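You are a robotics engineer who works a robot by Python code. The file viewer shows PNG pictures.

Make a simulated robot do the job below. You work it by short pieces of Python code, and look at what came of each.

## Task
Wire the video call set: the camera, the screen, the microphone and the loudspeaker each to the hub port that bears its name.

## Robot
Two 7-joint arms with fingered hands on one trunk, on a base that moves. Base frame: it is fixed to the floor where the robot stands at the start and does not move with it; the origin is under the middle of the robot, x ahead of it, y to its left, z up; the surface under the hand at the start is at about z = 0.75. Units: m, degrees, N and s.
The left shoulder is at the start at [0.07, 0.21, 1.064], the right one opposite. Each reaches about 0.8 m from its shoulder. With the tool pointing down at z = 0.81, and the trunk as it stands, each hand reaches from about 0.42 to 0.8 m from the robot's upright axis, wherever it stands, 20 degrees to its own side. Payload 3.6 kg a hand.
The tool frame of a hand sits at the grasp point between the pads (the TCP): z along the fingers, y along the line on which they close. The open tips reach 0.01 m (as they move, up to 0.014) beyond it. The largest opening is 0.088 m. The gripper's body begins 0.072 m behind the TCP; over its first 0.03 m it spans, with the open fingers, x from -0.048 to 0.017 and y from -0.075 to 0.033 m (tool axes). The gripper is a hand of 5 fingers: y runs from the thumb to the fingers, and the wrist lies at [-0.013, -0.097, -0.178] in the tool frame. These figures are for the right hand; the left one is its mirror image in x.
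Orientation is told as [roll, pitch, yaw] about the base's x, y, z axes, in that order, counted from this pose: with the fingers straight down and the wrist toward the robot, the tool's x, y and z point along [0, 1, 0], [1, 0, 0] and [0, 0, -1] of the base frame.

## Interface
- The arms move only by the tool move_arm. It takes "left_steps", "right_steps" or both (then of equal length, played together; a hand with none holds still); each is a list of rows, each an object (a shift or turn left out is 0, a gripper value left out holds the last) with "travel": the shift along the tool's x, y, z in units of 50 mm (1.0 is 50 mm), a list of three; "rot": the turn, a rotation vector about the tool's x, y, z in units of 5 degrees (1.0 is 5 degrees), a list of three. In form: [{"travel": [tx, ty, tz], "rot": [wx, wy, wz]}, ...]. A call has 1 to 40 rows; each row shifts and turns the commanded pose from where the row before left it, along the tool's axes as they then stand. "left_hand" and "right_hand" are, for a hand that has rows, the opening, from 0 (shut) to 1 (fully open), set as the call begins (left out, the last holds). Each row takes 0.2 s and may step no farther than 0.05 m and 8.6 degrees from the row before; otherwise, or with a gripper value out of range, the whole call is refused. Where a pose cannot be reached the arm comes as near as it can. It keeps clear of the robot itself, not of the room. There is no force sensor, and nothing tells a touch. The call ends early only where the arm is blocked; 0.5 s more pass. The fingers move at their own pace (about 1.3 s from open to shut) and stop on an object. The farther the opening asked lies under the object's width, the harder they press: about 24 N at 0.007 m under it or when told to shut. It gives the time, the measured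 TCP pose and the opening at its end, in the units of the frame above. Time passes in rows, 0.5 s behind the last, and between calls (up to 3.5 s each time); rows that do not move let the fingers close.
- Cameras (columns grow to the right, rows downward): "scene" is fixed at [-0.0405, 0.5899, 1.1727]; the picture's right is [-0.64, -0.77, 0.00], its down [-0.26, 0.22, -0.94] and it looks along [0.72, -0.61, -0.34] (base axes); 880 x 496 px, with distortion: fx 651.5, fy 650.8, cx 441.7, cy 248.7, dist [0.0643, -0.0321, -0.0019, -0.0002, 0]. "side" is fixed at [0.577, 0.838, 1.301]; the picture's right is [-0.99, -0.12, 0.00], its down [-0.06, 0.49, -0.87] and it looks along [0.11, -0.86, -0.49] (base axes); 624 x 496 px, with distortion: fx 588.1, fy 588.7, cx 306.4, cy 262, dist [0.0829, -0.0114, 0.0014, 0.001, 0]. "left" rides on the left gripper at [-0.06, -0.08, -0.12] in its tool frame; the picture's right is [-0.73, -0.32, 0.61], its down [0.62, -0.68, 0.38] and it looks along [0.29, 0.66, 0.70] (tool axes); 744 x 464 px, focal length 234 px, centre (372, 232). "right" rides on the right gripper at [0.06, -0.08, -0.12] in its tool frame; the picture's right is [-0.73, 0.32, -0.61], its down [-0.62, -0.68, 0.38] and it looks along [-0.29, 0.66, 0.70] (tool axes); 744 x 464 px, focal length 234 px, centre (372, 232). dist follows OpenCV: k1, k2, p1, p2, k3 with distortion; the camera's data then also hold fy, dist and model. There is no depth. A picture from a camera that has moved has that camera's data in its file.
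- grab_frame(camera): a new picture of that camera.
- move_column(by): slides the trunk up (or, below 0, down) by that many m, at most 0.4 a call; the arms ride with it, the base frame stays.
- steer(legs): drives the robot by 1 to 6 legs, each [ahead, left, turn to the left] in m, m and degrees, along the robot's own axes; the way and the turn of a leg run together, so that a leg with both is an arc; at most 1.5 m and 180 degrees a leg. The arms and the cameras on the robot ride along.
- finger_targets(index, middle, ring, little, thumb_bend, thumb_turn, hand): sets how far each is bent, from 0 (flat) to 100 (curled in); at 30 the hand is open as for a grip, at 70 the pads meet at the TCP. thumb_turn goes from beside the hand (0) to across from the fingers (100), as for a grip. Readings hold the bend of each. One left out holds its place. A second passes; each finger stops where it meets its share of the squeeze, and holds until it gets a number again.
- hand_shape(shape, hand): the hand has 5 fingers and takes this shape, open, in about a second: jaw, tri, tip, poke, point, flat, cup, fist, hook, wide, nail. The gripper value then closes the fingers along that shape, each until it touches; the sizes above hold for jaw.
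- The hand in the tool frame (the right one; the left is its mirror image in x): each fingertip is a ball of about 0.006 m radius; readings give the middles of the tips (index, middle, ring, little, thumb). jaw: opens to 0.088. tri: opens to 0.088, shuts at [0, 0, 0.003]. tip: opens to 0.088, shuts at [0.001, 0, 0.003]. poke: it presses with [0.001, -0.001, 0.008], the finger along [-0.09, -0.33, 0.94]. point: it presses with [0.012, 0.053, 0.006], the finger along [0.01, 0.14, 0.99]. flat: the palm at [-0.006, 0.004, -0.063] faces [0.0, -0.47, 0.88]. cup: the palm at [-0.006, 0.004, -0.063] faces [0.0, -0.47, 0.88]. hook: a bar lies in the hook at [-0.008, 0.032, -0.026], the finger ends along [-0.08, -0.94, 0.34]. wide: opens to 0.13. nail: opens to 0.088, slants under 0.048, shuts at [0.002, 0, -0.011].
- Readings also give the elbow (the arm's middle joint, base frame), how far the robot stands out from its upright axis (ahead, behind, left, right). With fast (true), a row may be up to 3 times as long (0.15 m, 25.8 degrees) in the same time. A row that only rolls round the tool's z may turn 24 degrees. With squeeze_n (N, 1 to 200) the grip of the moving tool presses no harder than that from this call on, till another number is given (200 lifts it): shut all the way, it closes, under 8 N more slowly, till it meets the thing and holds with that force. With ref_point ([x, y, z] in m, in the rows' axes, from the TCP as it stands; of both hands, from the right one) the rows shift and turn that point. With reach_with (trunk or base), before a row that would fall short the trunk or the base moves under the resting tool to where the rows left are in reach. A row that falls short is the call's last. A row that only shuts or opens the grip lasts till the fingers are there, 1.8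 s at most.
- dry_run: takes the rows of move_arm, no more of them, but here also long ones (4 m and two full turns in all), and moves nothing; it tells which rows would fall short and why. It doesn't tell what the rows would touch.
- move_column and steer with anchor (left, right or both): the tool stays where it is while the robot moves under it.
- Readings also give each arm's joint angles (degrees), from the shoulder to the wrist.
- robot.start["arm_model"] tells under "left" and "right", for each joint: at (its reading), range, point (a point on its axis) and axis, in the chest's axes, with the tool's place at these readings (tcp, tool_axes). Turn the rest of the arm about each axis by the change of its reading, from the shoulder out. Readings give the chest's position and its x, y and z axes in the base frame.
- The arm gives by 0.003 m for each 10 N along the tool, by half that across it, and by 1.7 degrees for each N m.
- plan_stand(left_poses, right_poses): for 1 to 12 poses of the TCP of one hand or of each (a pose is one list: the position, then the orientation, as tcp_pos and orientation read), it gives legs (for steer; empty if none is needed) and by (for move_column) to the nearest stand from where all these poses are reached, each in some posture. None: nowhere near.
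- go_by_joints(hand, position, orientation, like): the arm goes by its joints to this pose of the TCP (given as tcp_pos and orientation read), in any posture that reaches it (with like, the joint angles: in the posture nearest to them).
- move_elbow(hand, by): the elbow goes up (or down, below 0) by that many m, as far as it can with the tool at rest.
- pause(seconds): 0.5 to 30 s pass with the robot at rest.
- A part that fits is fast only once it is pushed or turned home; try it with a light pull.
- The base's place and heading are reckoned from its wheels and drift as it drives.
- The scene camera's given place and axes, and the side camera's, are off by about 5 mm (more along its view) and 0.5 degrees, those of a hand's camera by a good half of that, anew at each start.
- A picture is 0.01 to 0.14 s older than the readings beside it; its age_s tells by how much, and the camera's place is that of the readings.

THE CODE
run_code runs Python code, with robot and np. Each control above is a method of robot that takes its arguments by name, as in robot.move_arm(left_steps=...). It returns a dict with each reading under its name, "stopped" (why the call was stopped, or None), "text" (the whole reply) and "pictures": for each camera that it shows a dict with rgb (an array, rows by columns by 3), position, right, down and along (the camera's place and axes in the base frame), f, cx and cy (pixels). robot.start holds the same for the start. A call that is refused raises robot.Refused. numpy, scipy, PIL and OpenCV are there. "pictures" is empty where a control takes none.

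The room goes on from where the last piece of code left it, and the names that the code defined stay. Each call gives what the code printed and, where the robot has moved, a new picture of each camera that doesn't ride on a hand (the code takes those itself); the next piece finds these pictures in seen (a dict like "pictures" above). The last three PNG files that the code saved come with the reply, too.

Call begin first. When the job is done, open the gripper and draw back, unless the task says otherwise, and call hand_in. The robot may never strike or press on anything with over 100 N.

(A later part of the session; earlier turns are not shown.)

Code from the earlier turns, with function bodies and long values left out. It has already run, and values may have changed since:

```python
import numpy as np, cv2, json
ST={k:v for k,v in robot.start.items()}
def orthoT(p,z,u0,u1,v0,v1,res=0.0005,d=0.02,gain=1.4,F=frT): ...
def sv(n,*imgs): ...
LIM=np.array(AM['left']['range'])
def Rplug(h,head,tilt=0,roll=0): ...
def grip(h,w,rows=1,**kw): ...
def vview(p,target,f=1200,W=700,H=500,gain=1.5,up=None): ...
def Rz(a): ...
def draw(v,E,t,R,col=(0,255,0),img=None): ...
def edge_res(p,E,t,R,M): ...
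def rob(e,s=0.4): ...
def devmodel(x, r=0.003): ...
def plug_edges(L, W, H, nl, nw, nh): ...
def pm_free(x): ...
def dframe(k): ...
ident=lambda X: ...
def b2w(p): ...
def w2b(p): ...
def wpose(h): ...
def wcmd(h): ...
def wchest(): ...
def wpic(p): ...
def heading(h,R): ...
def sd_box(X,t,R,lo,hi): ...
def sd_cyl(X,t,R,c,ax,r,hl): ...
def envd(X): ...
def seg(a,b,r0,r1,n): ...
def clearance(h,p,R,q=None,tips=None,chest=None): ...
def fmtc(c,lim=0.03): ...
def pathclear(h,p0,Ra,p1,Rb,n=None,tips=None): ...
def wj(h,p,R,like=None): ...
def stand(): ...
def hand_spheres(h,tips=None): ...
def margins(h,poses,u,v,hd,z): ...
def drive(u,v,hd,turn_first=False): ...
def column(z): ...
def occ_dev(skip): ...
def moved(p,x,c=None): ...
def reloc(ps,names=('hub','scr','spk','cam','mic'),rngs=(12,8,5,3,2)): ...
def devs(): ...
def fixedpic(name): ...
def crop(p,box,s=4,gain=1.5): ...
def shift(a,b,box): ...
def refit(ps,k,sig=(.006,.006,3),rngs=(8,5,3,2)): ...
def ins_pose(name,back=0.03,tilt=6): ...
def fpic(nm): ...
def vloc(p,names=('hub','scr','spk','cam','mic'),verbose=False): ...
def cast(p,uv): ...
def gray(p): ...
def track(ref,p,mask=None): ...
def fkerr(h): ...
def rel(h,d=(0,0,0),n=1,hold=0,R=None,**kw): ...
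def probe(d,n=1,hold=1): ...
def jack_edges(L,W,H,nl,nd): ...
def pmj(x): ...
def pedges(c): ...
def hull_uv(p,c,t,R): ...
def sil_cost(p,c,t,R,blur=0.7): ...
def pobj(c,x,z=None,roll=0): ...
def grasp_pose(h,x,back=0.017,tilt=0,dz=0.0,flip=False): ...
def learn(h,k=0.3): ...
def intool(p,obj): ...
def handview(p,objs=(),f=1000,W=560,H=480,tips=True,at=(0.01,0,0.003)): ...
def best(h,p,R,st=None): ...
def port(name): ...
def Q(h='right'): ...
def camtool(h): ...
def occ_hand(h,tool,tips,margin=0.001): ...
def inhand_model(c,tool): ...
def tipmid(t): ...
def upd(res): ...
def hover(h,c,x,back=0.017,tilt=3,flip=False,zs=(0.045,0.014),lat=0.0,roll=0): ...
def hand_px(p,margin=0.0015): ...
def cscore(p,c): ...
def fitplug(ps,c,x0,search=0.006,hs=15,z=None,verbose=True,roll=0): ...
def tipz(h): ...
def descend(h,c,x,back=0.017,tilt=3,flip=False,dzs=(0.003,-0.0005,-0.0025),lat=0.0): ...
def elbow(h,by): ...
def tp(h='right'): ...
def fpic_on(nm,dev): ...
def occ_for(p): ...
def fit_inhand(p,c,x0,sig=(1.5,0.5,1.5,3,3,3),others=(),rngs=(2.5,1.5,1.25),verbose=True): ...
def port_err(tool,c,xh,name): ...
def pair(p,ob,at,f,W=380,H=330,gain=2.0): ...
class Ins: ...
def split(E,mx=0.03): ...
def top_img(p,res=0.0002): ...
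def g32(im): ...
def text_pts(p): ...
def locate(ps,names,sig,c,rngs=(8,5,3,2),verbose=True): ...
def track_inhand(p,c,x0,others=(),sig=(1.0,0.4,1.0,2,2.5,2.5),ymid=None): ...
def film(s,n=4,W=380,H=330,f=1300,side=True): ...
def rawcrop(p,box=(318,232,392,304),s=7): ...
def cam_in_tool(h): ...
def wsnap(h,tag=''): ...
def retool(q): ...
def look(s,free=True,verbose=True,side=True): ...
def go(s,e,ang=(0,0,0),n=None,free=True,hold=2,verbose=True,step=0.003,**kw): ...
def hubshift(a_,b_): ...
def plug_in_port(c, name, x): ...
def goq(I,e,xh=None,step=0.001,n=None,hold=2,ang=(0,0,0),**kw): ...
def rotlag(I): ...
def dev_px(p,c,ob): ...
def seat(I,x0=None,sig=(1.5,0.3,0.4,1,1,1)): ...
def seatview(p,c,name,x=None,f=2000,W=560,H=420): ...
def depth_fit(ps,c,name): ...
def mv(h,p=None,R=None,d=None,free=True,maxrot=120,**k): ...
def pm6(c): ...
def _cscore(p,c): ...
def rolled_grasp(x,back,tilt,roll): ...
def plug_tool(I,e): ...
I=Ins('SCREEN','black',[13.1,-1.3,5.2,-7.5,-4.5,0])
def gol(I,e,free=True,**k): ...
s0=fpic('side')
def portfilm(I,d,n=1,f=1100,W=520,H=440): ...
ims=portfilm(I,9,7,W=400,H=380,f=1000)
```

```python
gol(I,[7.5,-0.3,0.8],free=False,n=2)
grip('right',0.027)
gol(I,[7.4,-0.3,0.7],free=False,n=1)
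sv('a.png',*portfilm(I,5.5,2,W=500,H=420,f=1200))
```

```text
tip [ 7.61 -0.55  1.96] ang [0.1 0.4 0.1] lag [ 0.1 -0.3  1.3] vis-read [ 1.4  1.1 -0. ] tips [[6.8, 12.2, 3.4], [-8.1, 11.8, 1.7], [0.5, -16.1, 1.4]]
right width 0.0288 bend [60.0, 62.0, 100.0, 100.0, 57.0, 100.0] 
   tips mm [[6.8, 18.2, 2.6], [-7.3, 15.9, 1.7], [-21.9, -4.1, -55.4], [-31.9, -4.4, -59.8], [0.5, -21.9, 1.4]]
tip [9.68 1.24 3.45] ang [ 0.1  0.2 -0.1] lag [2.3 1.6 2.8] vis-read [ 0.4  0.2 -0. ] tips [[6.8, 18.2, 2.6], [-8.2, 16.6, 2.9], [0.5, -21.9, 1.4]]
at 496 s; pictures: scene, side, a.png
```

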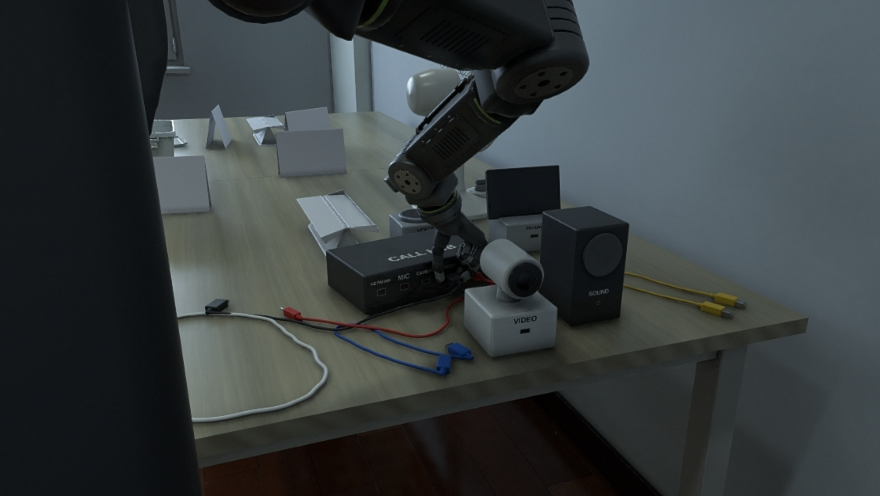

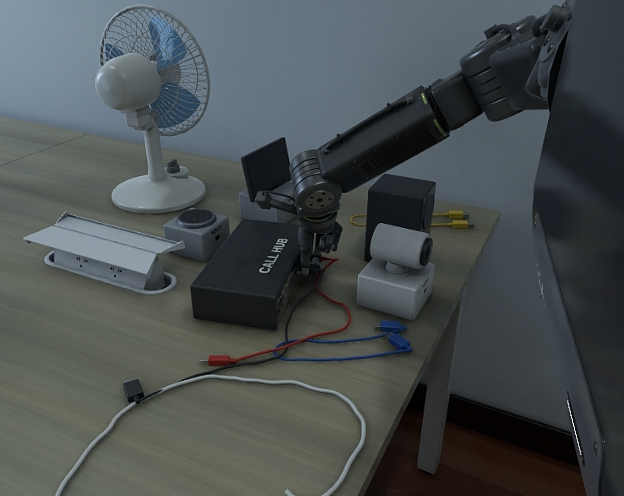

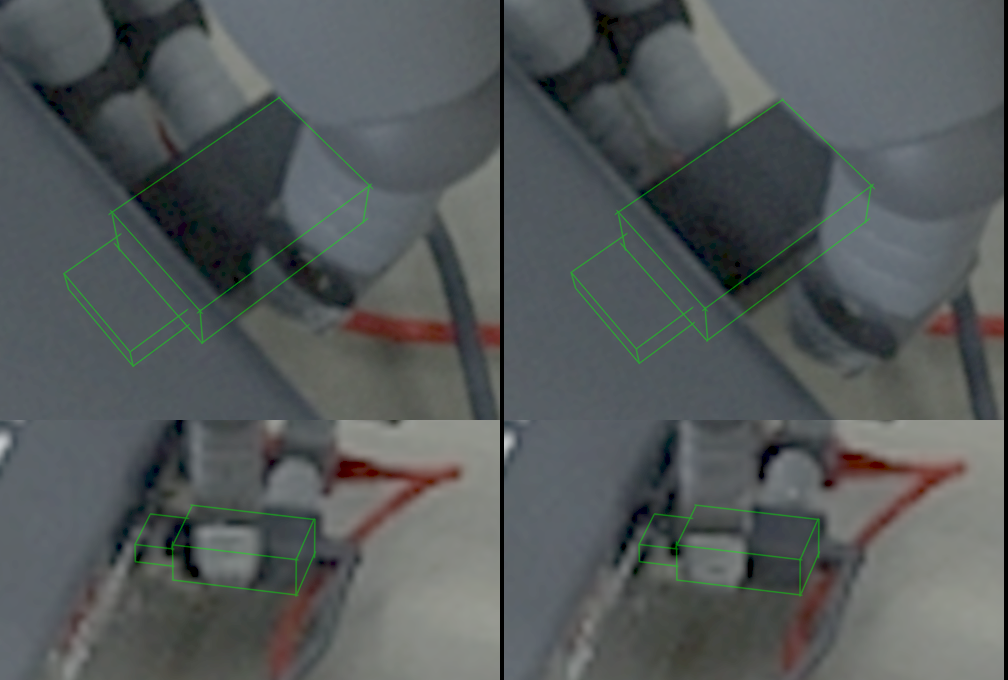

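```python
I.B.append(I.B[-1]) 
gol(I,[5,0,0],xh=[17,-1.3,3.0,-3,-8,0],step=0.002)
gol(I,[5.1,0,0],n=1)
sv('a.png',*portfilm(I,5.5,2,W=500,H=420,f=1200)); I.clear()
```

```text
tip [7.02 1.48 3.69] ang [-0.1  0.1 -0.1] lag [1.7 1.3 3.1] vis-read [ 0.5  0.3 -0.1] tips [[6.8, 18.2, 2.6], [-7.6, 18.5, 3.1], [0.5, -21.9, 1.4]]
tip [6.52 1.39 3.23] ang [-0.1  0.2 -0.1] lag [1.1 1.2 2.7] vis-read [ 0.4  0.3 -0.1] tips [[6.8, 18.2, 2.6], [-7.6, 18.5, 3.1], [0.5, -21.9, 1.4]]
hub-index 7
at 498 s; pictures: scene, side, a.png
```

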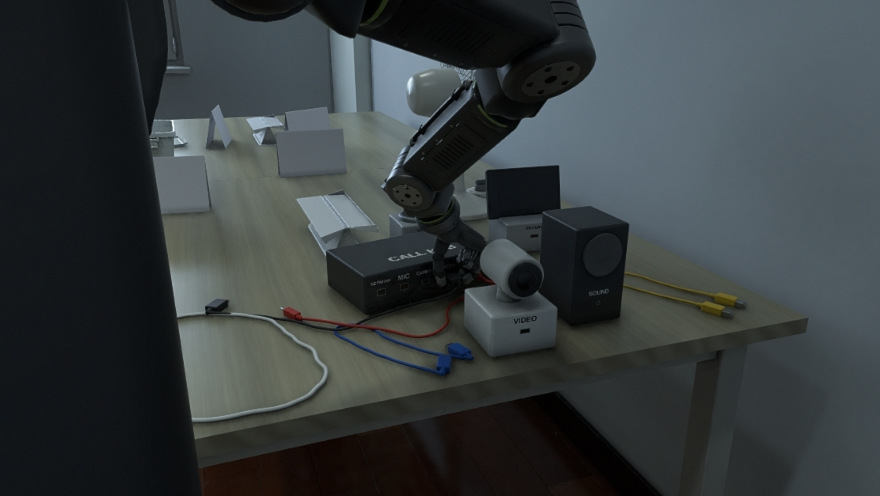

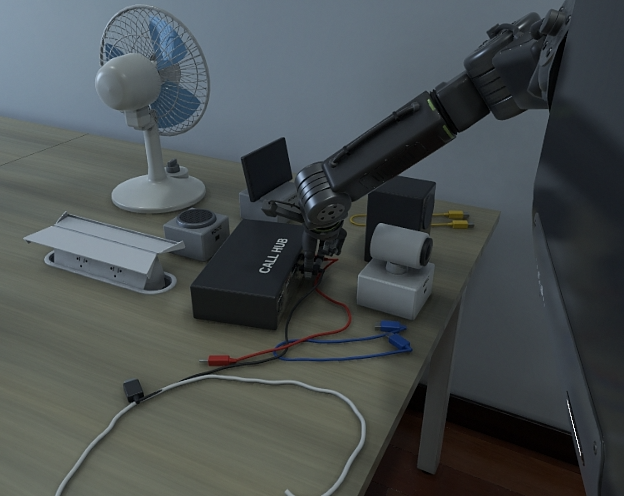

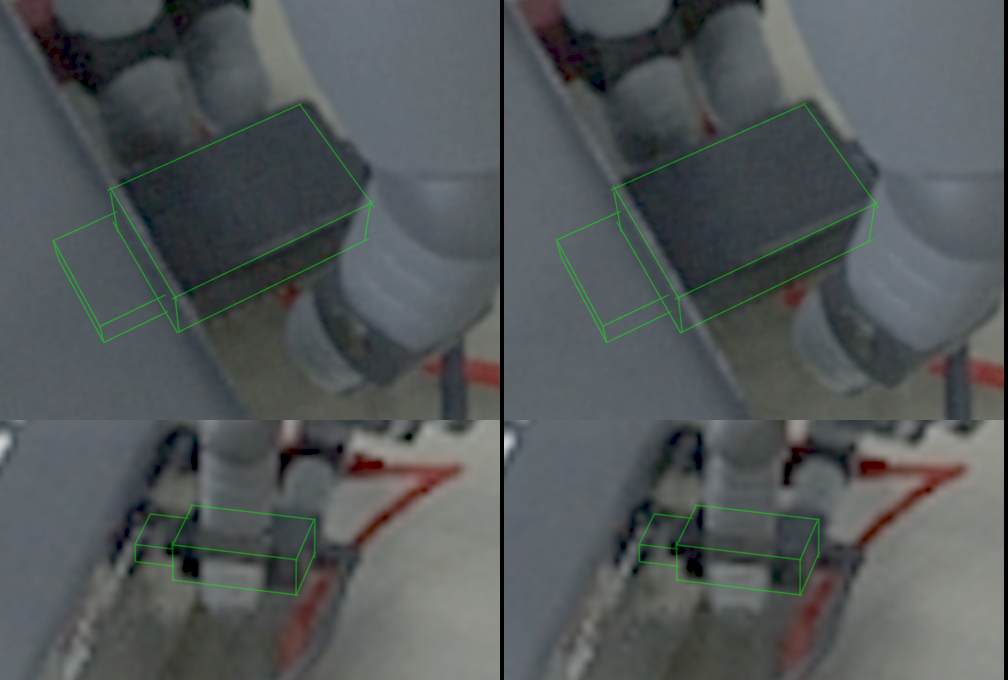

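```python
I.B=I.B[-2:]
gol(I,[4.5,0,0],n=2)
if abs(I.e[1])>0.8 or abs(I.e[2])>1: gol(I,[4.6,0,0],n=1)
grip('right',0,squeeze_n=18)
for x_ in (7.5,9.5,11.5):
    gol(I,[x_,0.3,-0.3],free=False,n=2)
    if I.lag[0]<-6: break
print(hubshift(s0,fpic('side')))
sv('a.png',*portfilm(I,9,3,W=400,H=380,f=1000))
```

```text
tip [4.7  0.54 1.09] ang [-0.2 -0.  -0.1] lag [0.1 0.4 0.7] vis-read [ 1.1  0.4 -0.3] tips [[6.8, 18.2, 2.6], [-8.1, 18.1, 3.1], [0.5, -21.9, 1.4]]
tip [4.42 0.28 0.82] ang [-0.2 -0.1 -0.1] lag [-0.1  0.3  0.6] vis-read [ 1.1  0.3 -0.4] tips [[6.8, 18.2, 2.6], [-7.2, 17.5, 1.8], [0.5, -21.9, 1.4]]
right width 0.0171 bend [65.0, 66.0, 97.0, 98.0, 60.0, 100.0] 
   tips mm [[7.3, 11.9, 2.4], [-7.7, 11.9, 2.4], [-20.7, -5.7, -48.7], [-29.5, -7.7, -53.9], [0.1, -16.7, 1.8]]
tip [ 4.5  -1.52 -2.25] ang [-0.1  0.  -0.3] lag [-3.  -1.7 -1.9] vis-read [ 0.6  0.4 -0.4] tips [[8.6, 11.4, 2.5], [-7.7, 10.8, 1.6], [-1.5, -17.5, 2.0]]
tip [ 5.21 -1.89 -2.32] ang [-0.1  0.1 -0.4] lag [-4.3 -2.  -2. ] vis-read [0.8 1.2 0.8] tips [[8.6, 11.4, 2.5], [-7.7, 10.8, 1.6], [-2.5, -16.7, 1.6]]
tip [ 5.96 -2.19 -2.19] ang [-0.1  0.2 -0.3] lag [-5.5 -2.3 -1.8] vis-read [ 1.   1.1 -0.6] tips [[8.6, 11.4, 2.5], [-8.1, 12.0, 2.4], [-2.5, -16.7, 1.6]]
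(array([-0.05, -0.  ], dtype=float32), array([-0.04,  0.09], dtype=float32))
at 504 s; pictures: scene, side, a.png
```

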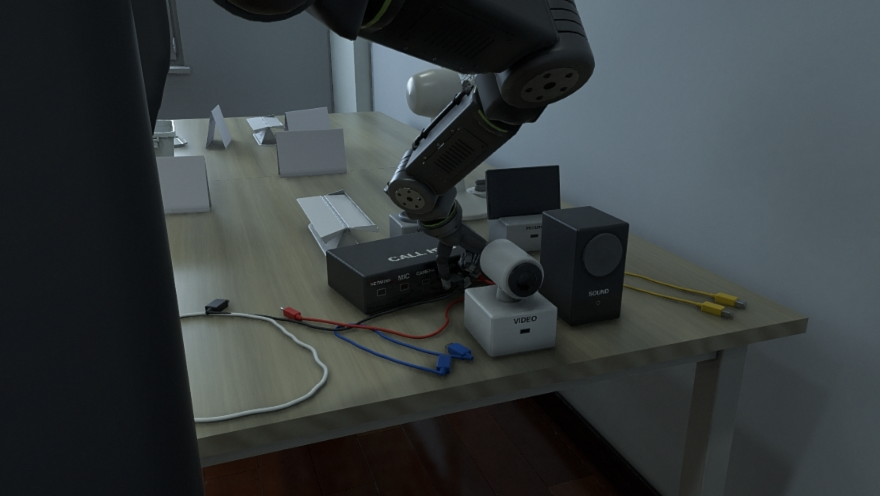

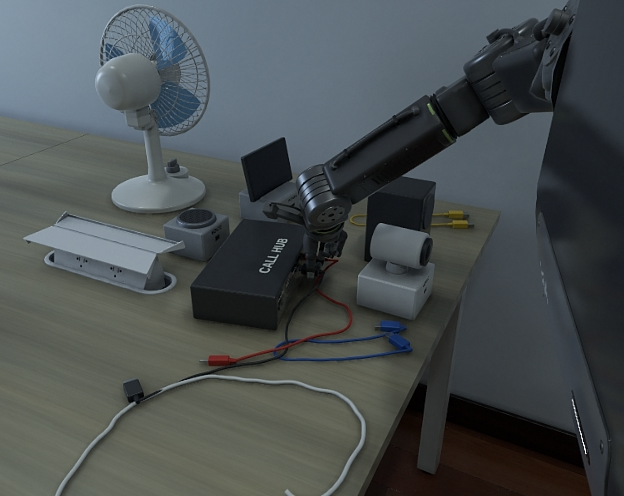

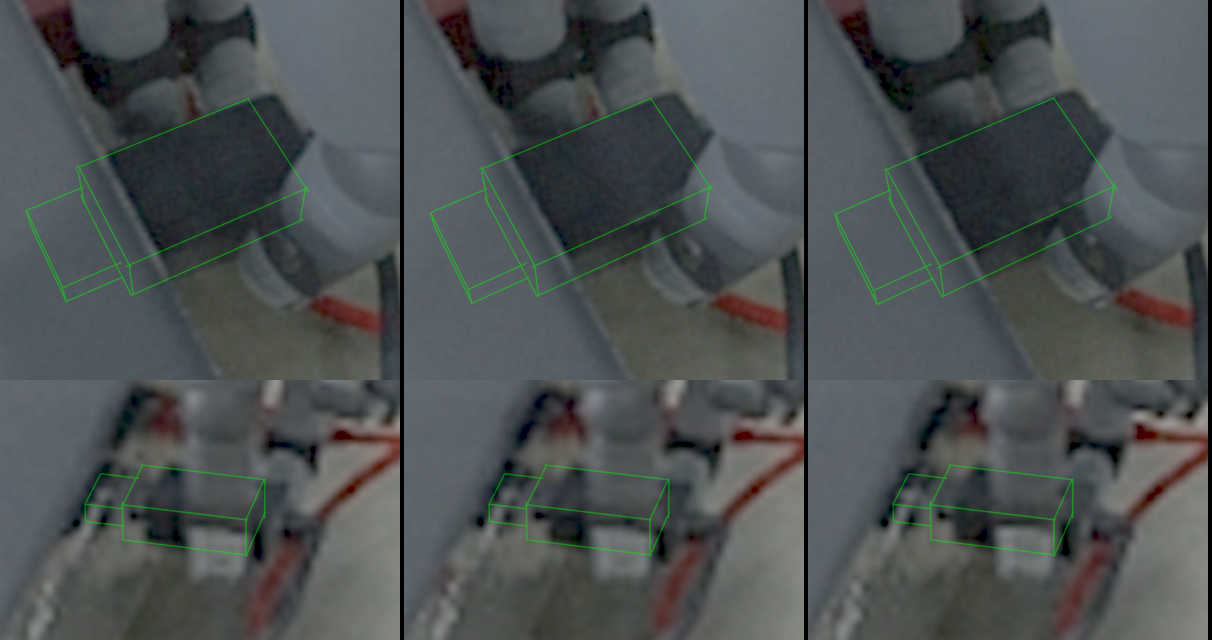

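```python
gol(I,[8.5,2.0,1.8],free=False,n=2)
x=seat(I,[4.5],sig=(1.5,0.3,0.3,2,3,3))
sv('a.png',*portfilm(I,4.5,2,W=500,H=420,f=1200))
```

```text
tip [ 5.35 -1.35 -1.59] ang [ 0.1  0.2 -0.1] lag [-3.1 -3.3 -3.3] vis-read [ 0.5  0.9 -0. ] tips [[8.1, 12.3, 2.7], [-8.1, 12.0, 2.4], [-0.5, -15.8, 2.1]]
seat depth,y,z,r,p,y [ 4.2 -0.4  0.3 -1.5 -2.5  0.6] of 9.0 | in tool [16.1 -2.3  1.1] lag [-3.1 -3.3 -3.3] ([[8.1, 12.3, 2.7], [-8.1, 12.0, 2.4], [-0.5, -15.8, 2.1]], 0.0146)
at 505 s; pictures: scene, side, a.png
```

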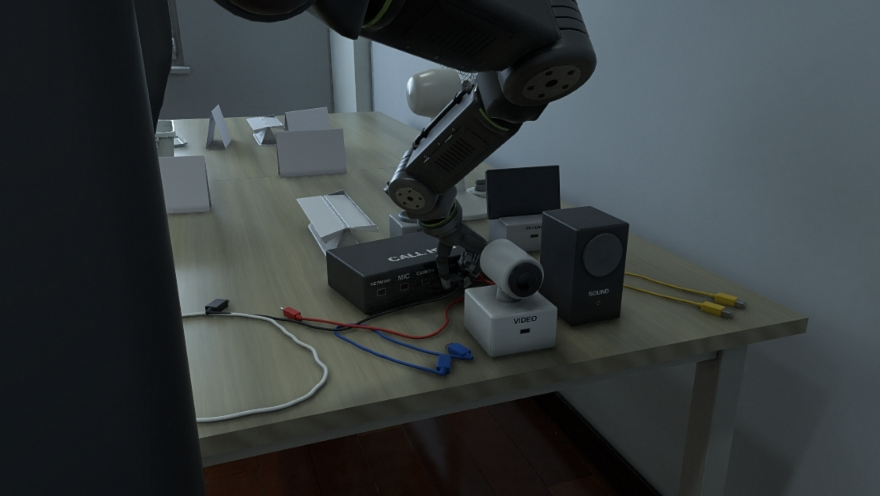

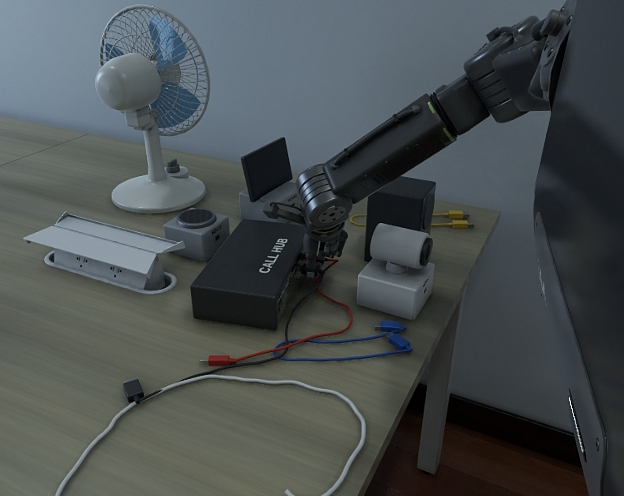

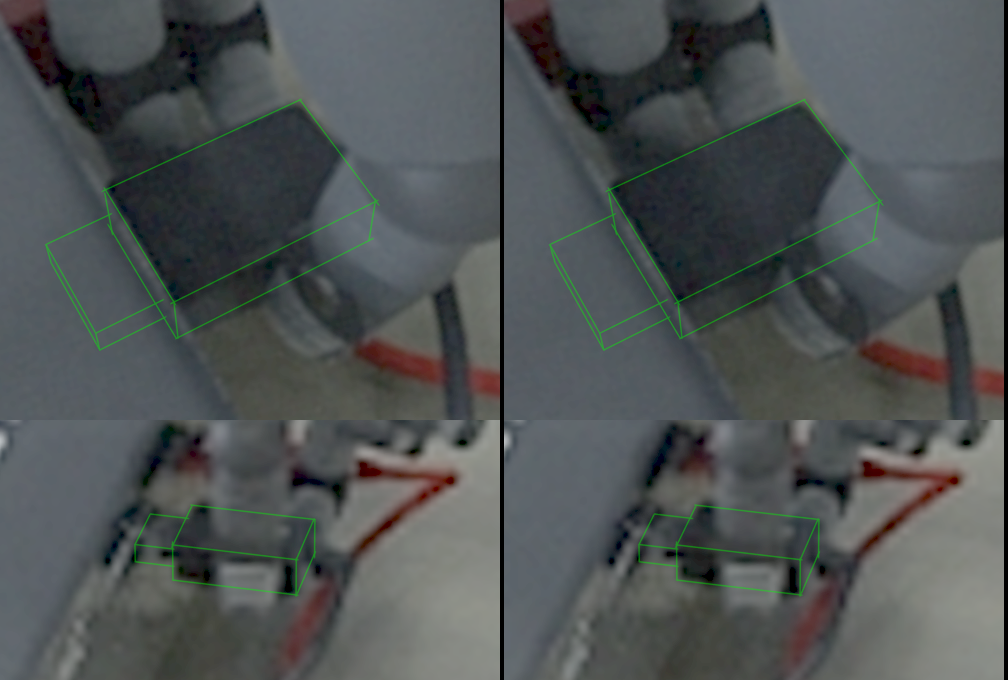

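```python
for x_ in (11.5,13,14.5):
    goq(I,[x_,2.3,2.0],n=2); x=seat(I,[x[0]],sig=(1.5,0.3,0.3,2,3,3)); hs=hubshift(s0,I.hist[-1][2]); print(I.e.round(1),np.round(hs,2).tolist())
    if I.lag[0]<-7.5 or np.abs(hs).max()>0.5: break
sv('a.png',*portfilm(I,9,3,W=400,H=380,f=1000))
```

```text
seat depth,y,z,r,p,y [ 4.4 -0.4  0.3 -0.8 -1.8  1. ] of 9.0 | in tool [15.6 -2.5  1.1] lag [-5.4 -3.8 -3.4] ([[7.1, 11.4, 2.8], [-8.1, 12.0, 2.4], [-2.2, -16.3, 1.4]], 0.0147)
[ 6.1 -1.6 -1.5] [[-0.029999999329447746, -0.029999999329447746], [-0.05000000074505806, 0.05999999865889549]]
seat depth,y,z,r,p,y [ 6.1 -0.3  0.2 -1.7 -1.4  0.1] of 9.0 | in tool [14.8 -2.2  1.2] lag [-4.5 -3.4 -3.2] ([[5.9, 12.8, 2.5], [-8.6, 11.5, 3.0], [-2.2, -16.3, 1.4]], 0.0146)
[ 8.5 -1.1 -1.3] [[-0.05999999865889549, -0.03999999910593033], [-0.03999999910593033, 0.07000000029802322]]
seat depth,y,z,r,p,y [ 6.3 -0.3  0.1 -0.3 -2.9  1.1] of 9.0 | in tool [14.9 -2.2  1.2] lag [-5.8 -3.4 -3.4] ([[5.9, 12.8, 2.5], [-9.1, 11.4, 3.4], [-2.2, -16.3, 1.4]], 0.0146)
[ 8.7 -1.1 -1.5] [[-0.09000000357627869, -0.009999999776482582], [-0.05000000074505806, 0.07000000029802322]]
at 507 s; pictures: scene, side, a.png
```

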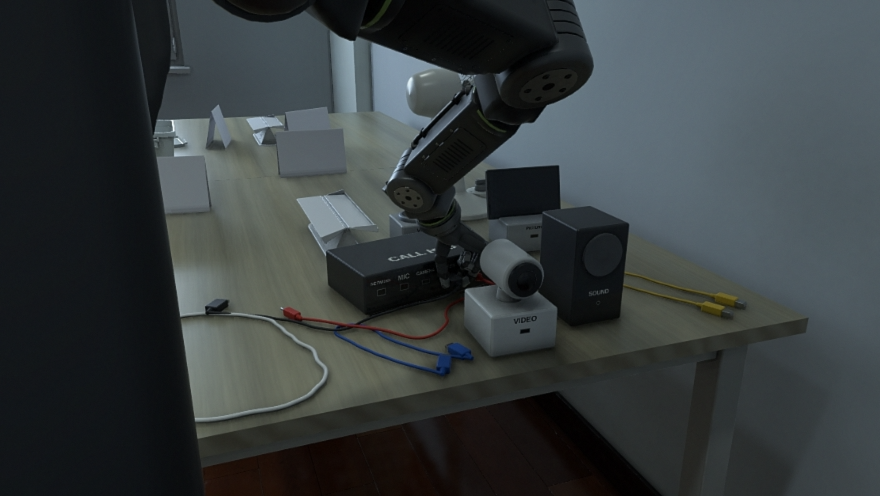

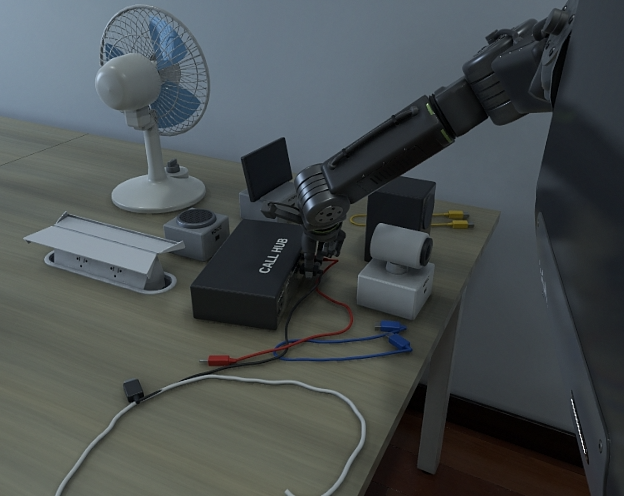

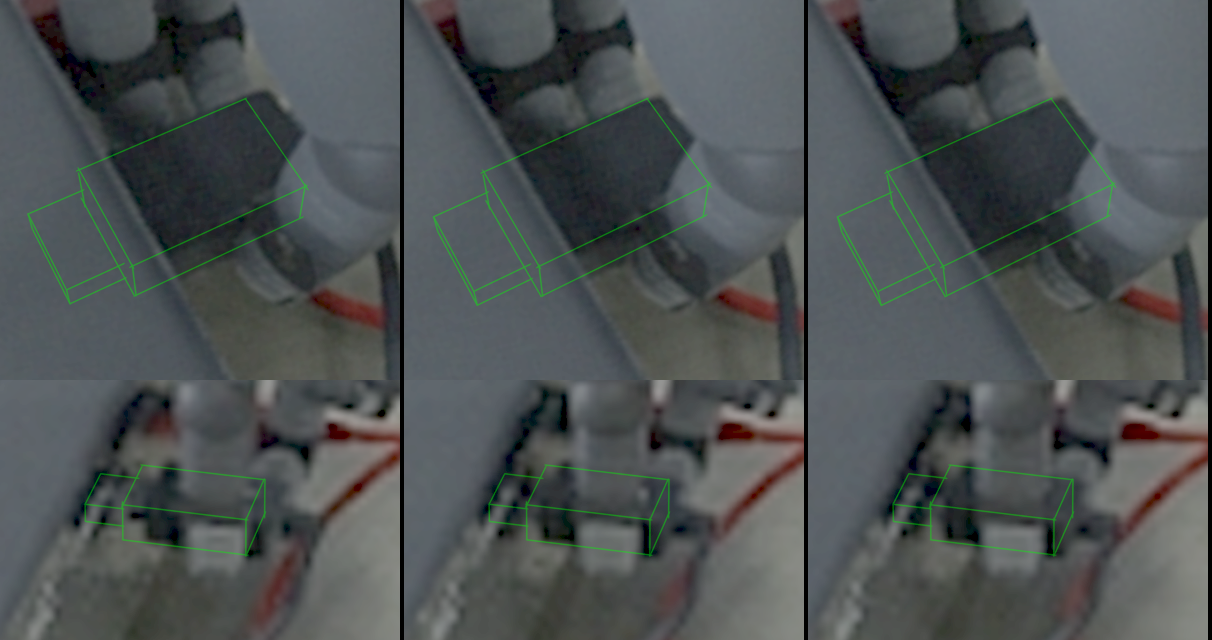

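```python
for x_ in (16,17.5,19):
    goq(I,[x_,2.3,2.0],n=2); x=seat(I,[x[0]+0.7],sig=(1.5,0.3,0.3,2,3,3)); hs=hubshift(s0,I.hist[-1][2]); print(I.e.round(1),np.round(np.array(hs,float),2).tolist())
    if I.lag[0]<-7.5 or np.abs(hs).max()>0.5: break
sv('a.png',*portfilm(I,9,3,W=400,H=380,f=1000))
```

```text
seat depth,y,z,r,p,y [ 7.3 -0.4  0.2 -0.7  1.1  0.3] of 9.0 | in tool [14.1 -2.6  1.5] lag [-5.6 -3.9 -2.8] ([[6.1, 10.6, 2.9], [-9.1, 11.4, 3.4], [-2.2, -16.3, 1.4]], 0.0145)
[10.4 -1.6 -1. ] [[-0.07, -0.03], [-0.07, 0.07]]
seat depth,y,z,r,p,y [ 8.1 -0.4  0.1 -0.5  0.2  1.6] of 9.0 | in tool [14.5 -2.5  1.9] lag [-6.7 -3.8 -2.6] ([[6.1, 10.6, 2.9], [-8.9, 12.4, 2.6], [-2.2, -16.3, 1.4]], 0.0145)
[10.8 -1.5 -0.8] [[-0.07, -0.04], [-0.08, 0.07]]
seat depth,y,z,r,p,y [ 8.2 -0.4  0.1 -0.9 -0.1  1.9] of 9.0 | in tool [14.2 -2.4  1.9] lag [-7.9 -3.7 -2.5] ([[6.0, 12.3, 3.0], [-8.9, 12.4, 2.6], [-2.2, -16.3, 1.4]], 0.0145)
[11.1 -1.4 -0.7] [[-0.08, -0.02], [-0.09, 0.07]]
at 510 s; pictures: scene, side, a.png
```

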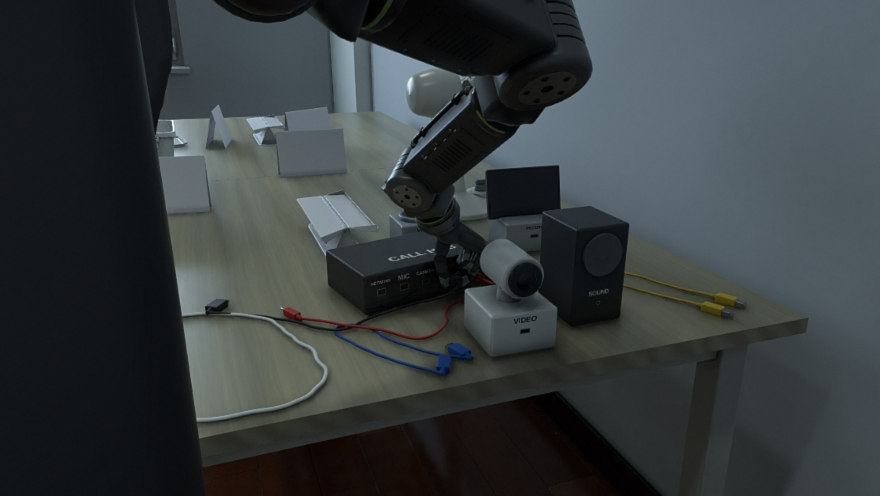

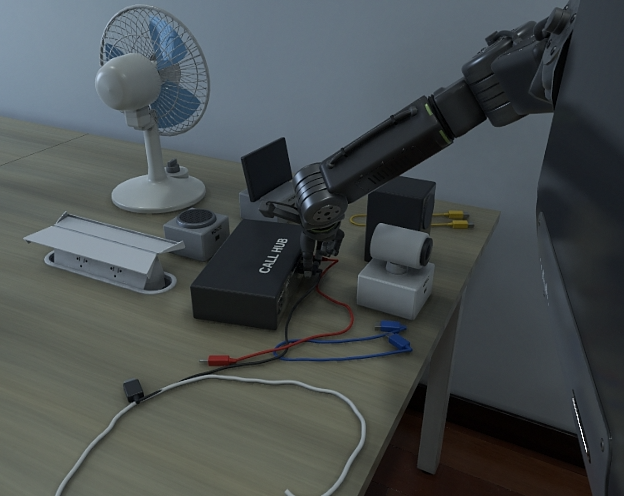

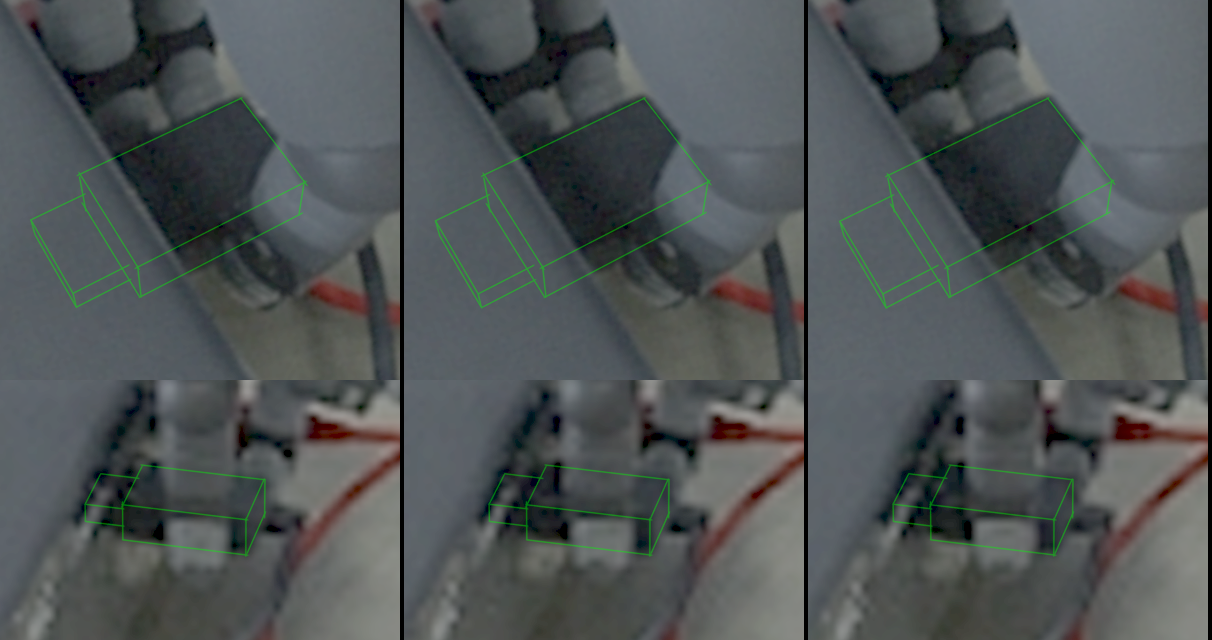

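```python
goq(I,[12,0.5,0.5],n=2)
grip('right',0.028)
rel('right',Rz(13.2)@[-0.002,0,0.025],n=5)
mv('right',d=[-0.003,0,0.04])
pv=vloc(wsnap('right'))
print(wpose('right')[0],Q())
sv('a.png',seatview(pv,'black','SCREEN'))
sv('b.png',pv['rgb'])
```

```text
right width 0.0279 bend [58.0, 60.0, 96.0, 97.0, 58.0, 100.0] 
   tips mm [[6.3, 19.6, 3.0], [-6.0, 18.0, 1.1], [-20.9, -6.8, -47.7], [-30.9, -7.0, -51.1], [0.1, -20.5, 1.7]]
right at [0.6419 0.1975 0.8467] hd 12.8 err [-0.9 -0.   0.7] [-0.1 -0.1 -0.2] marg 20 | 
[0.6419 0.1975 0.8467] [ 16.2  87.9 -51.3  94.6  43.8 -60.5 124. ]
at 515 s; pictures: scene, side, a.png, b.png
```

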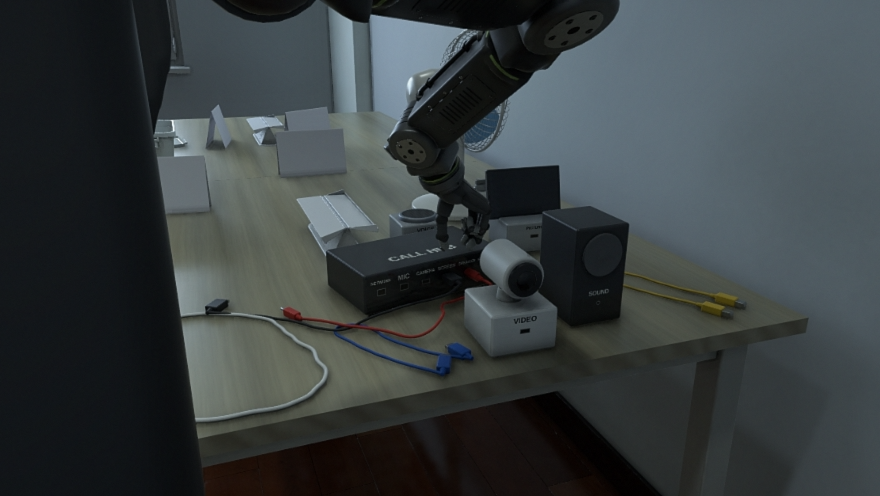

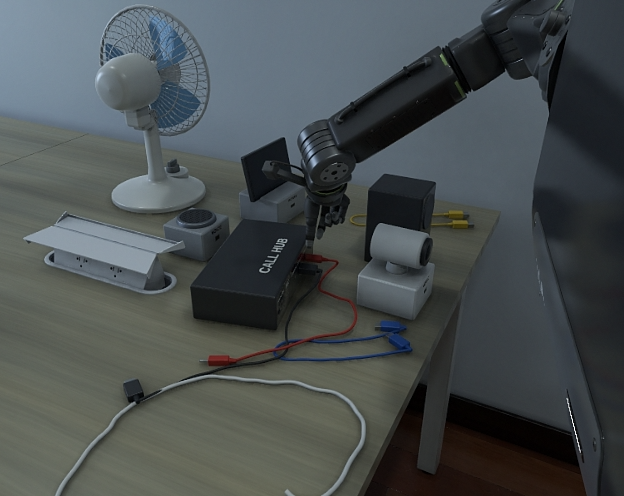

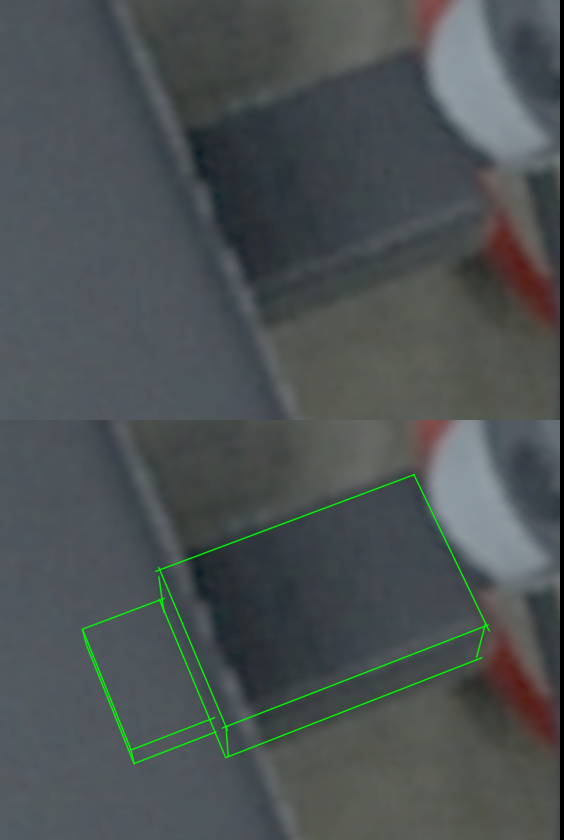

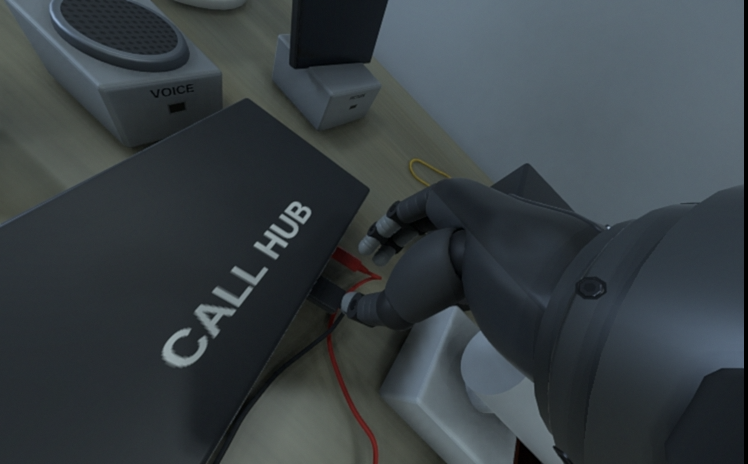

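```python
mv('right',[0.680,0.150,0.848],Rplug('right',60,0))
pv=vloc(wsnap('right'))
xx=depth_fit([pv],'black','SCREEN'); xx2=depth_fit([pv],'red','SPEAKER')
sv('a.png',seatview(pv,'black','SCREEN',f=2400),seatview(pv,'red','SPEAKER',f=2400))
sv('b.png',pv['rgb'])
```

```text
right at [0.6802 0.1505 0.8506] hd 59.8 err [0.2 0.5 2.6] [-0.2  0.1 -0.2] marg 53 | 
fit [  7.4302  -0.737    0.1664 -10.1053   0.2041   0.6122] n 41 med 0.19
fit [13.5599 -0.1141 -0.0145 -3.0348  0.1907  0.6506] n 24 med 0.15
at 518 s; pictures: scene, side, a.png, b.png
```

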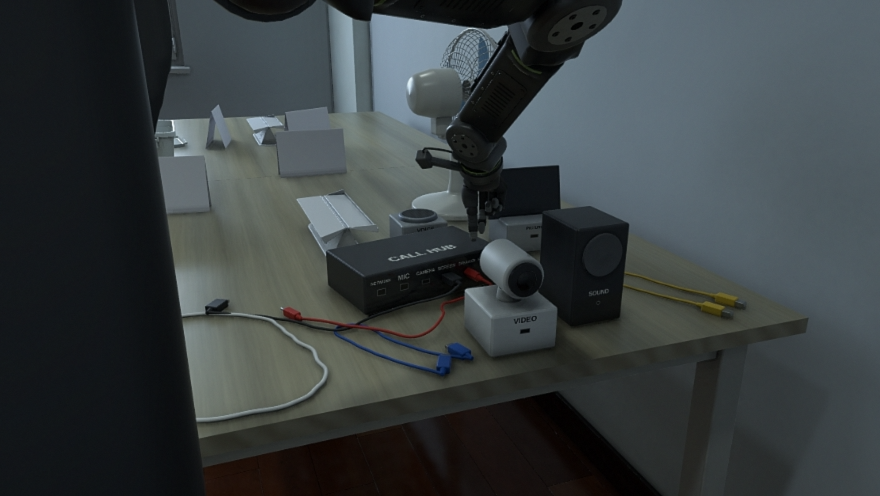

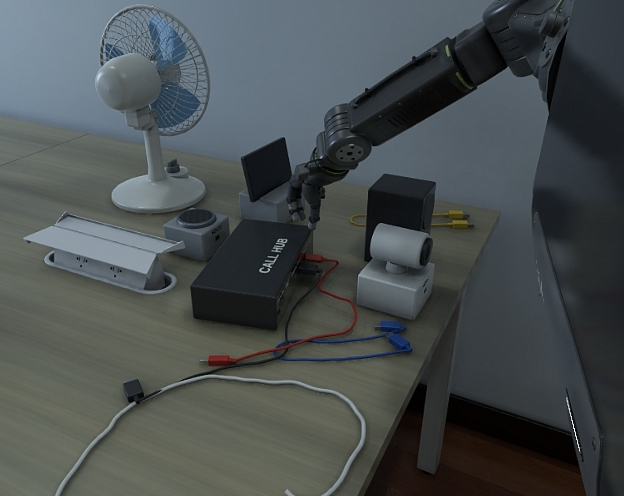

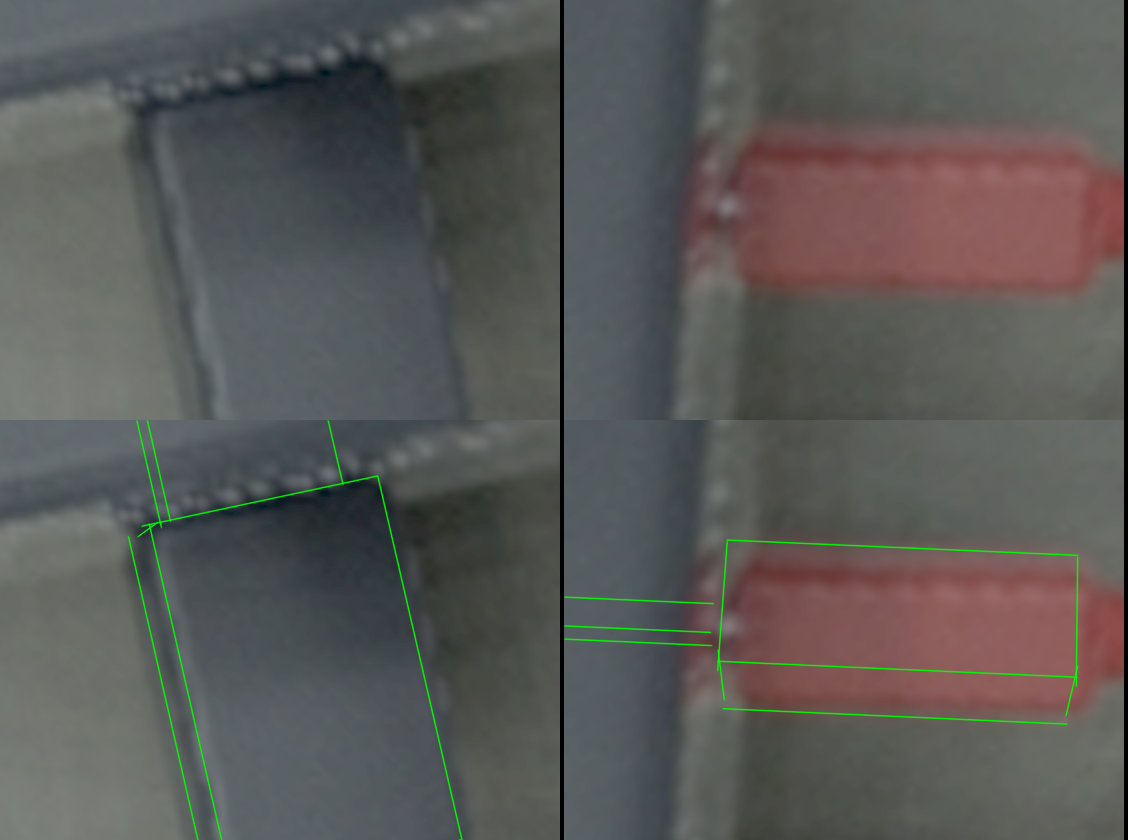

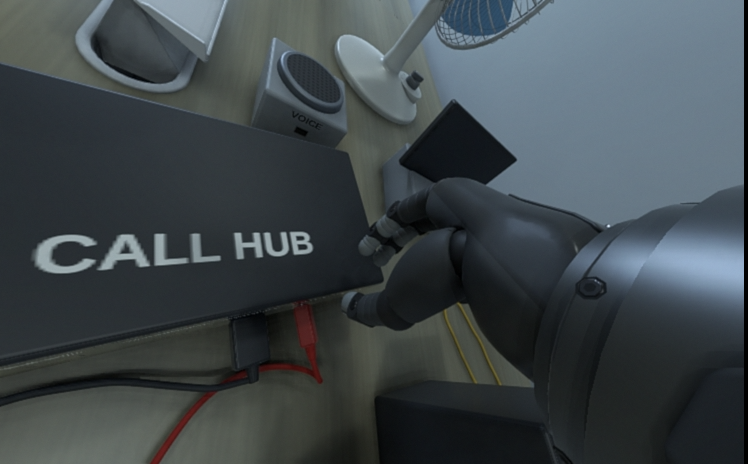

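```python
mv('right',d=[0,0,0.07])
mv('right',[0.66,0.33,0.90],Rplug('right',75,0),step=0.03)
pv=vloc(wsnap('right'))
sv('a.png',orthoT(pv,0.755,0.38,0.80,0.10,0.65,res=0.0005,F=ident))
sv('b.png',pv['rgb'])
```

```text
right at [0.6791 0.1499 0.9185] hd 59.8 err [-0.9 -0.2 -0.3] [-0.1 -0.1 -0.2] marg 49 | 
right at [0.6633 0.3279 0.8981] hd 74.8 err [ 3.3 -2.1 -1.9] [-0.  -0.1 -0.2] marg 32 |
at 522 s; pictures: scene, side, a.png, b.png
```

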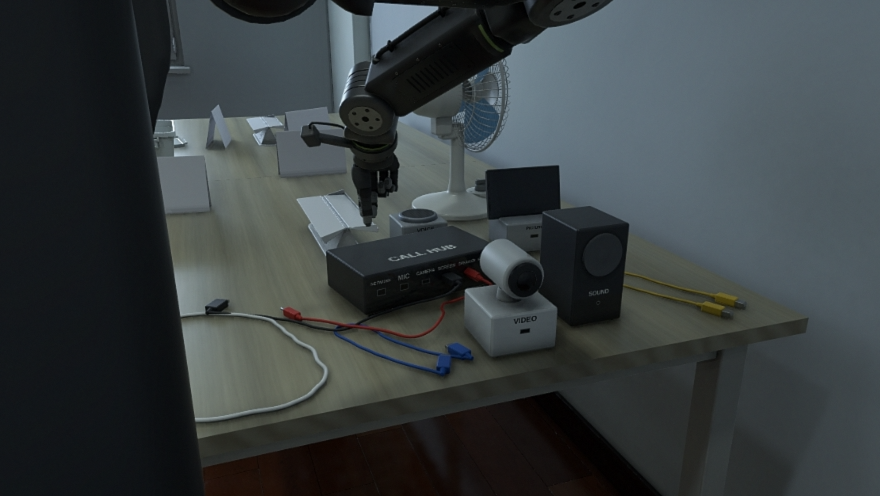

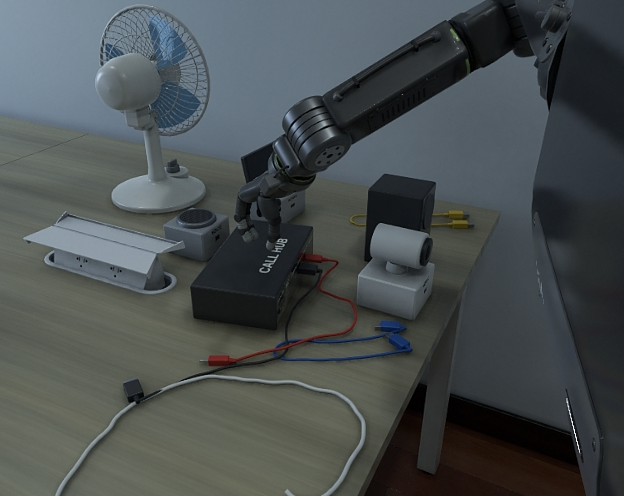

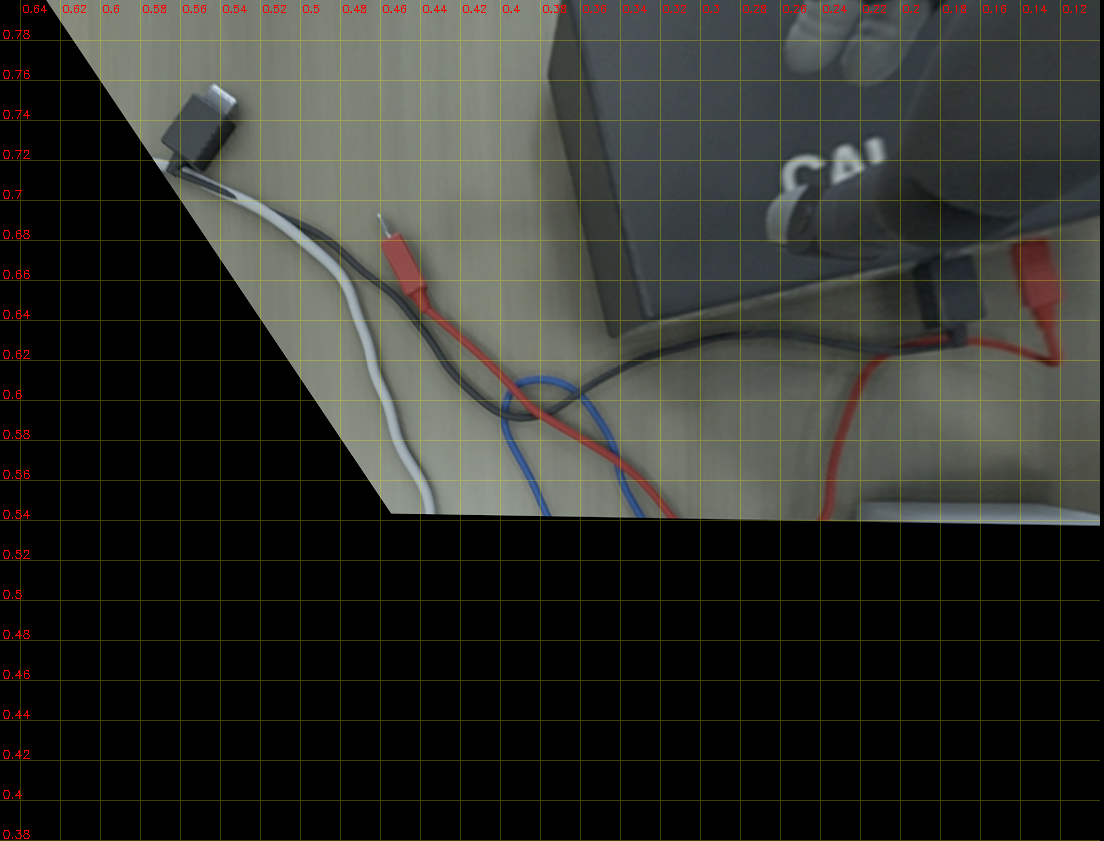

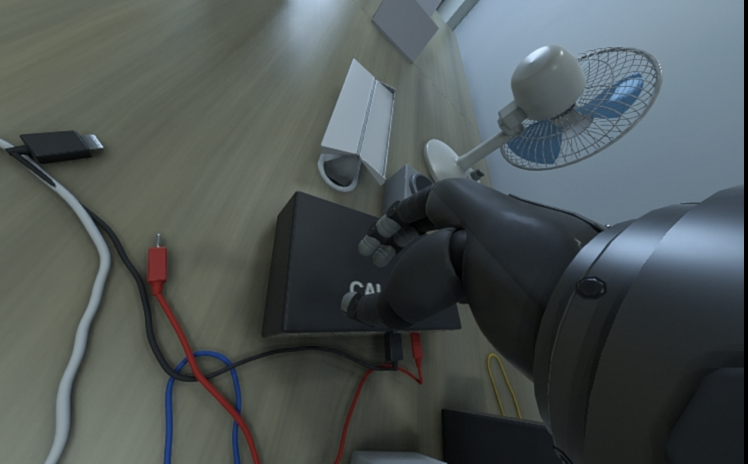

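```python
xr=fitplug([pv],'red',[0.680,0.455,23],search=0.006)
xk=fitplug([pv],'black',[0.745,0.545,-33],search=0.009)
sv('a.png',pair(pv,pobj('red',xr),[xr[0]-0.01,xr[1],0.757],2500,W=500,H=400),pair(pv,pobj('black',xk),[xk[0]-0.01,xk[1]+0.006,0.757],2500,W=500,H=400))
for hd in (xr[2],xr[2]+10,xr[2]+20):
    gp,gR=grasp_pose('right',[xr[0],xr[1],hd],0.015,3); print(round(hd),best('right',gp,gR),[best('right',gp,gR,s) for s in ((0.126,0.75,15,1.22),(0.2,0.8,15,1.22),(0.15,0.85,-10,1.22),(0.2,0.85,-30,1.22),(0.2,0.8,-40,1.2))])
print('spk',best('right',*ins_pose('spk',0.02,10)),[best('right',*ins_pose('spk',0.02,10),s) for s in ((0.126,0.75,15,1.22),(0.2,0.8,15,1.22),(0.15,0.85,-10,1.22),(0.2,0.85,-30,1.22),(0.2,0.8,-40,1.2))])
print(LIM); print(ST.keys()); print({k:ST[k] for k in ST if 'stand' in k or 'travel' in k})
```

```text
red sil [0.679  0.4537] 25.4 edge [ 0.6792  0.4539 26.0477]
black sil [0.7443 0.5421] -35.5 edge [  0.7444   0.5418 -37.1283]
26 7 [11, 10, 19, 19, 16]
36 9 [14, 15, 23, 24, 21]
46 12 [19, 21, 29, 29, 26]
spk 20 [28, 33, -99, -99, -99]
[[ -66.  170.]
 [ -23.  147.]
 [-147.  147.]
 [   2.  144.]
 [-164.  164.]
 [ -81.   81.]
 [-172.  172.]]
dict_keys(['stopped', 'text', 'time_s', 'left_tcp_pos', 'left_orientation', 'left_gripper_width', 'left_shape', 'left_bend', 'left_fingertips', 'left_joint angles', 'left_elbow', 'right_tcp_pos', 'right_orientation', 'right_gripper_width', 'right_shape', 'right_bend', 'right_fingertips', 'right_joint angles', 'right_elbow', 'trunk travel left (down, up)', 'robot x, y, heading', 'stands out', 'chest position', 'chest axes', 'pictures', 'arm_model', "right joints allow a turn about the tool's z of", 'stopped in row 8 (right hand)', "left joints allow a turn about the tool's z of", 'stopped in row 1 (right hand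)'])
{'trunk travel left (down, up)': [-0.759, 0.181], 'stands out': [0.588, 0.267, 0.548, 0.579]}
at 522 s; pictures: a.png
```

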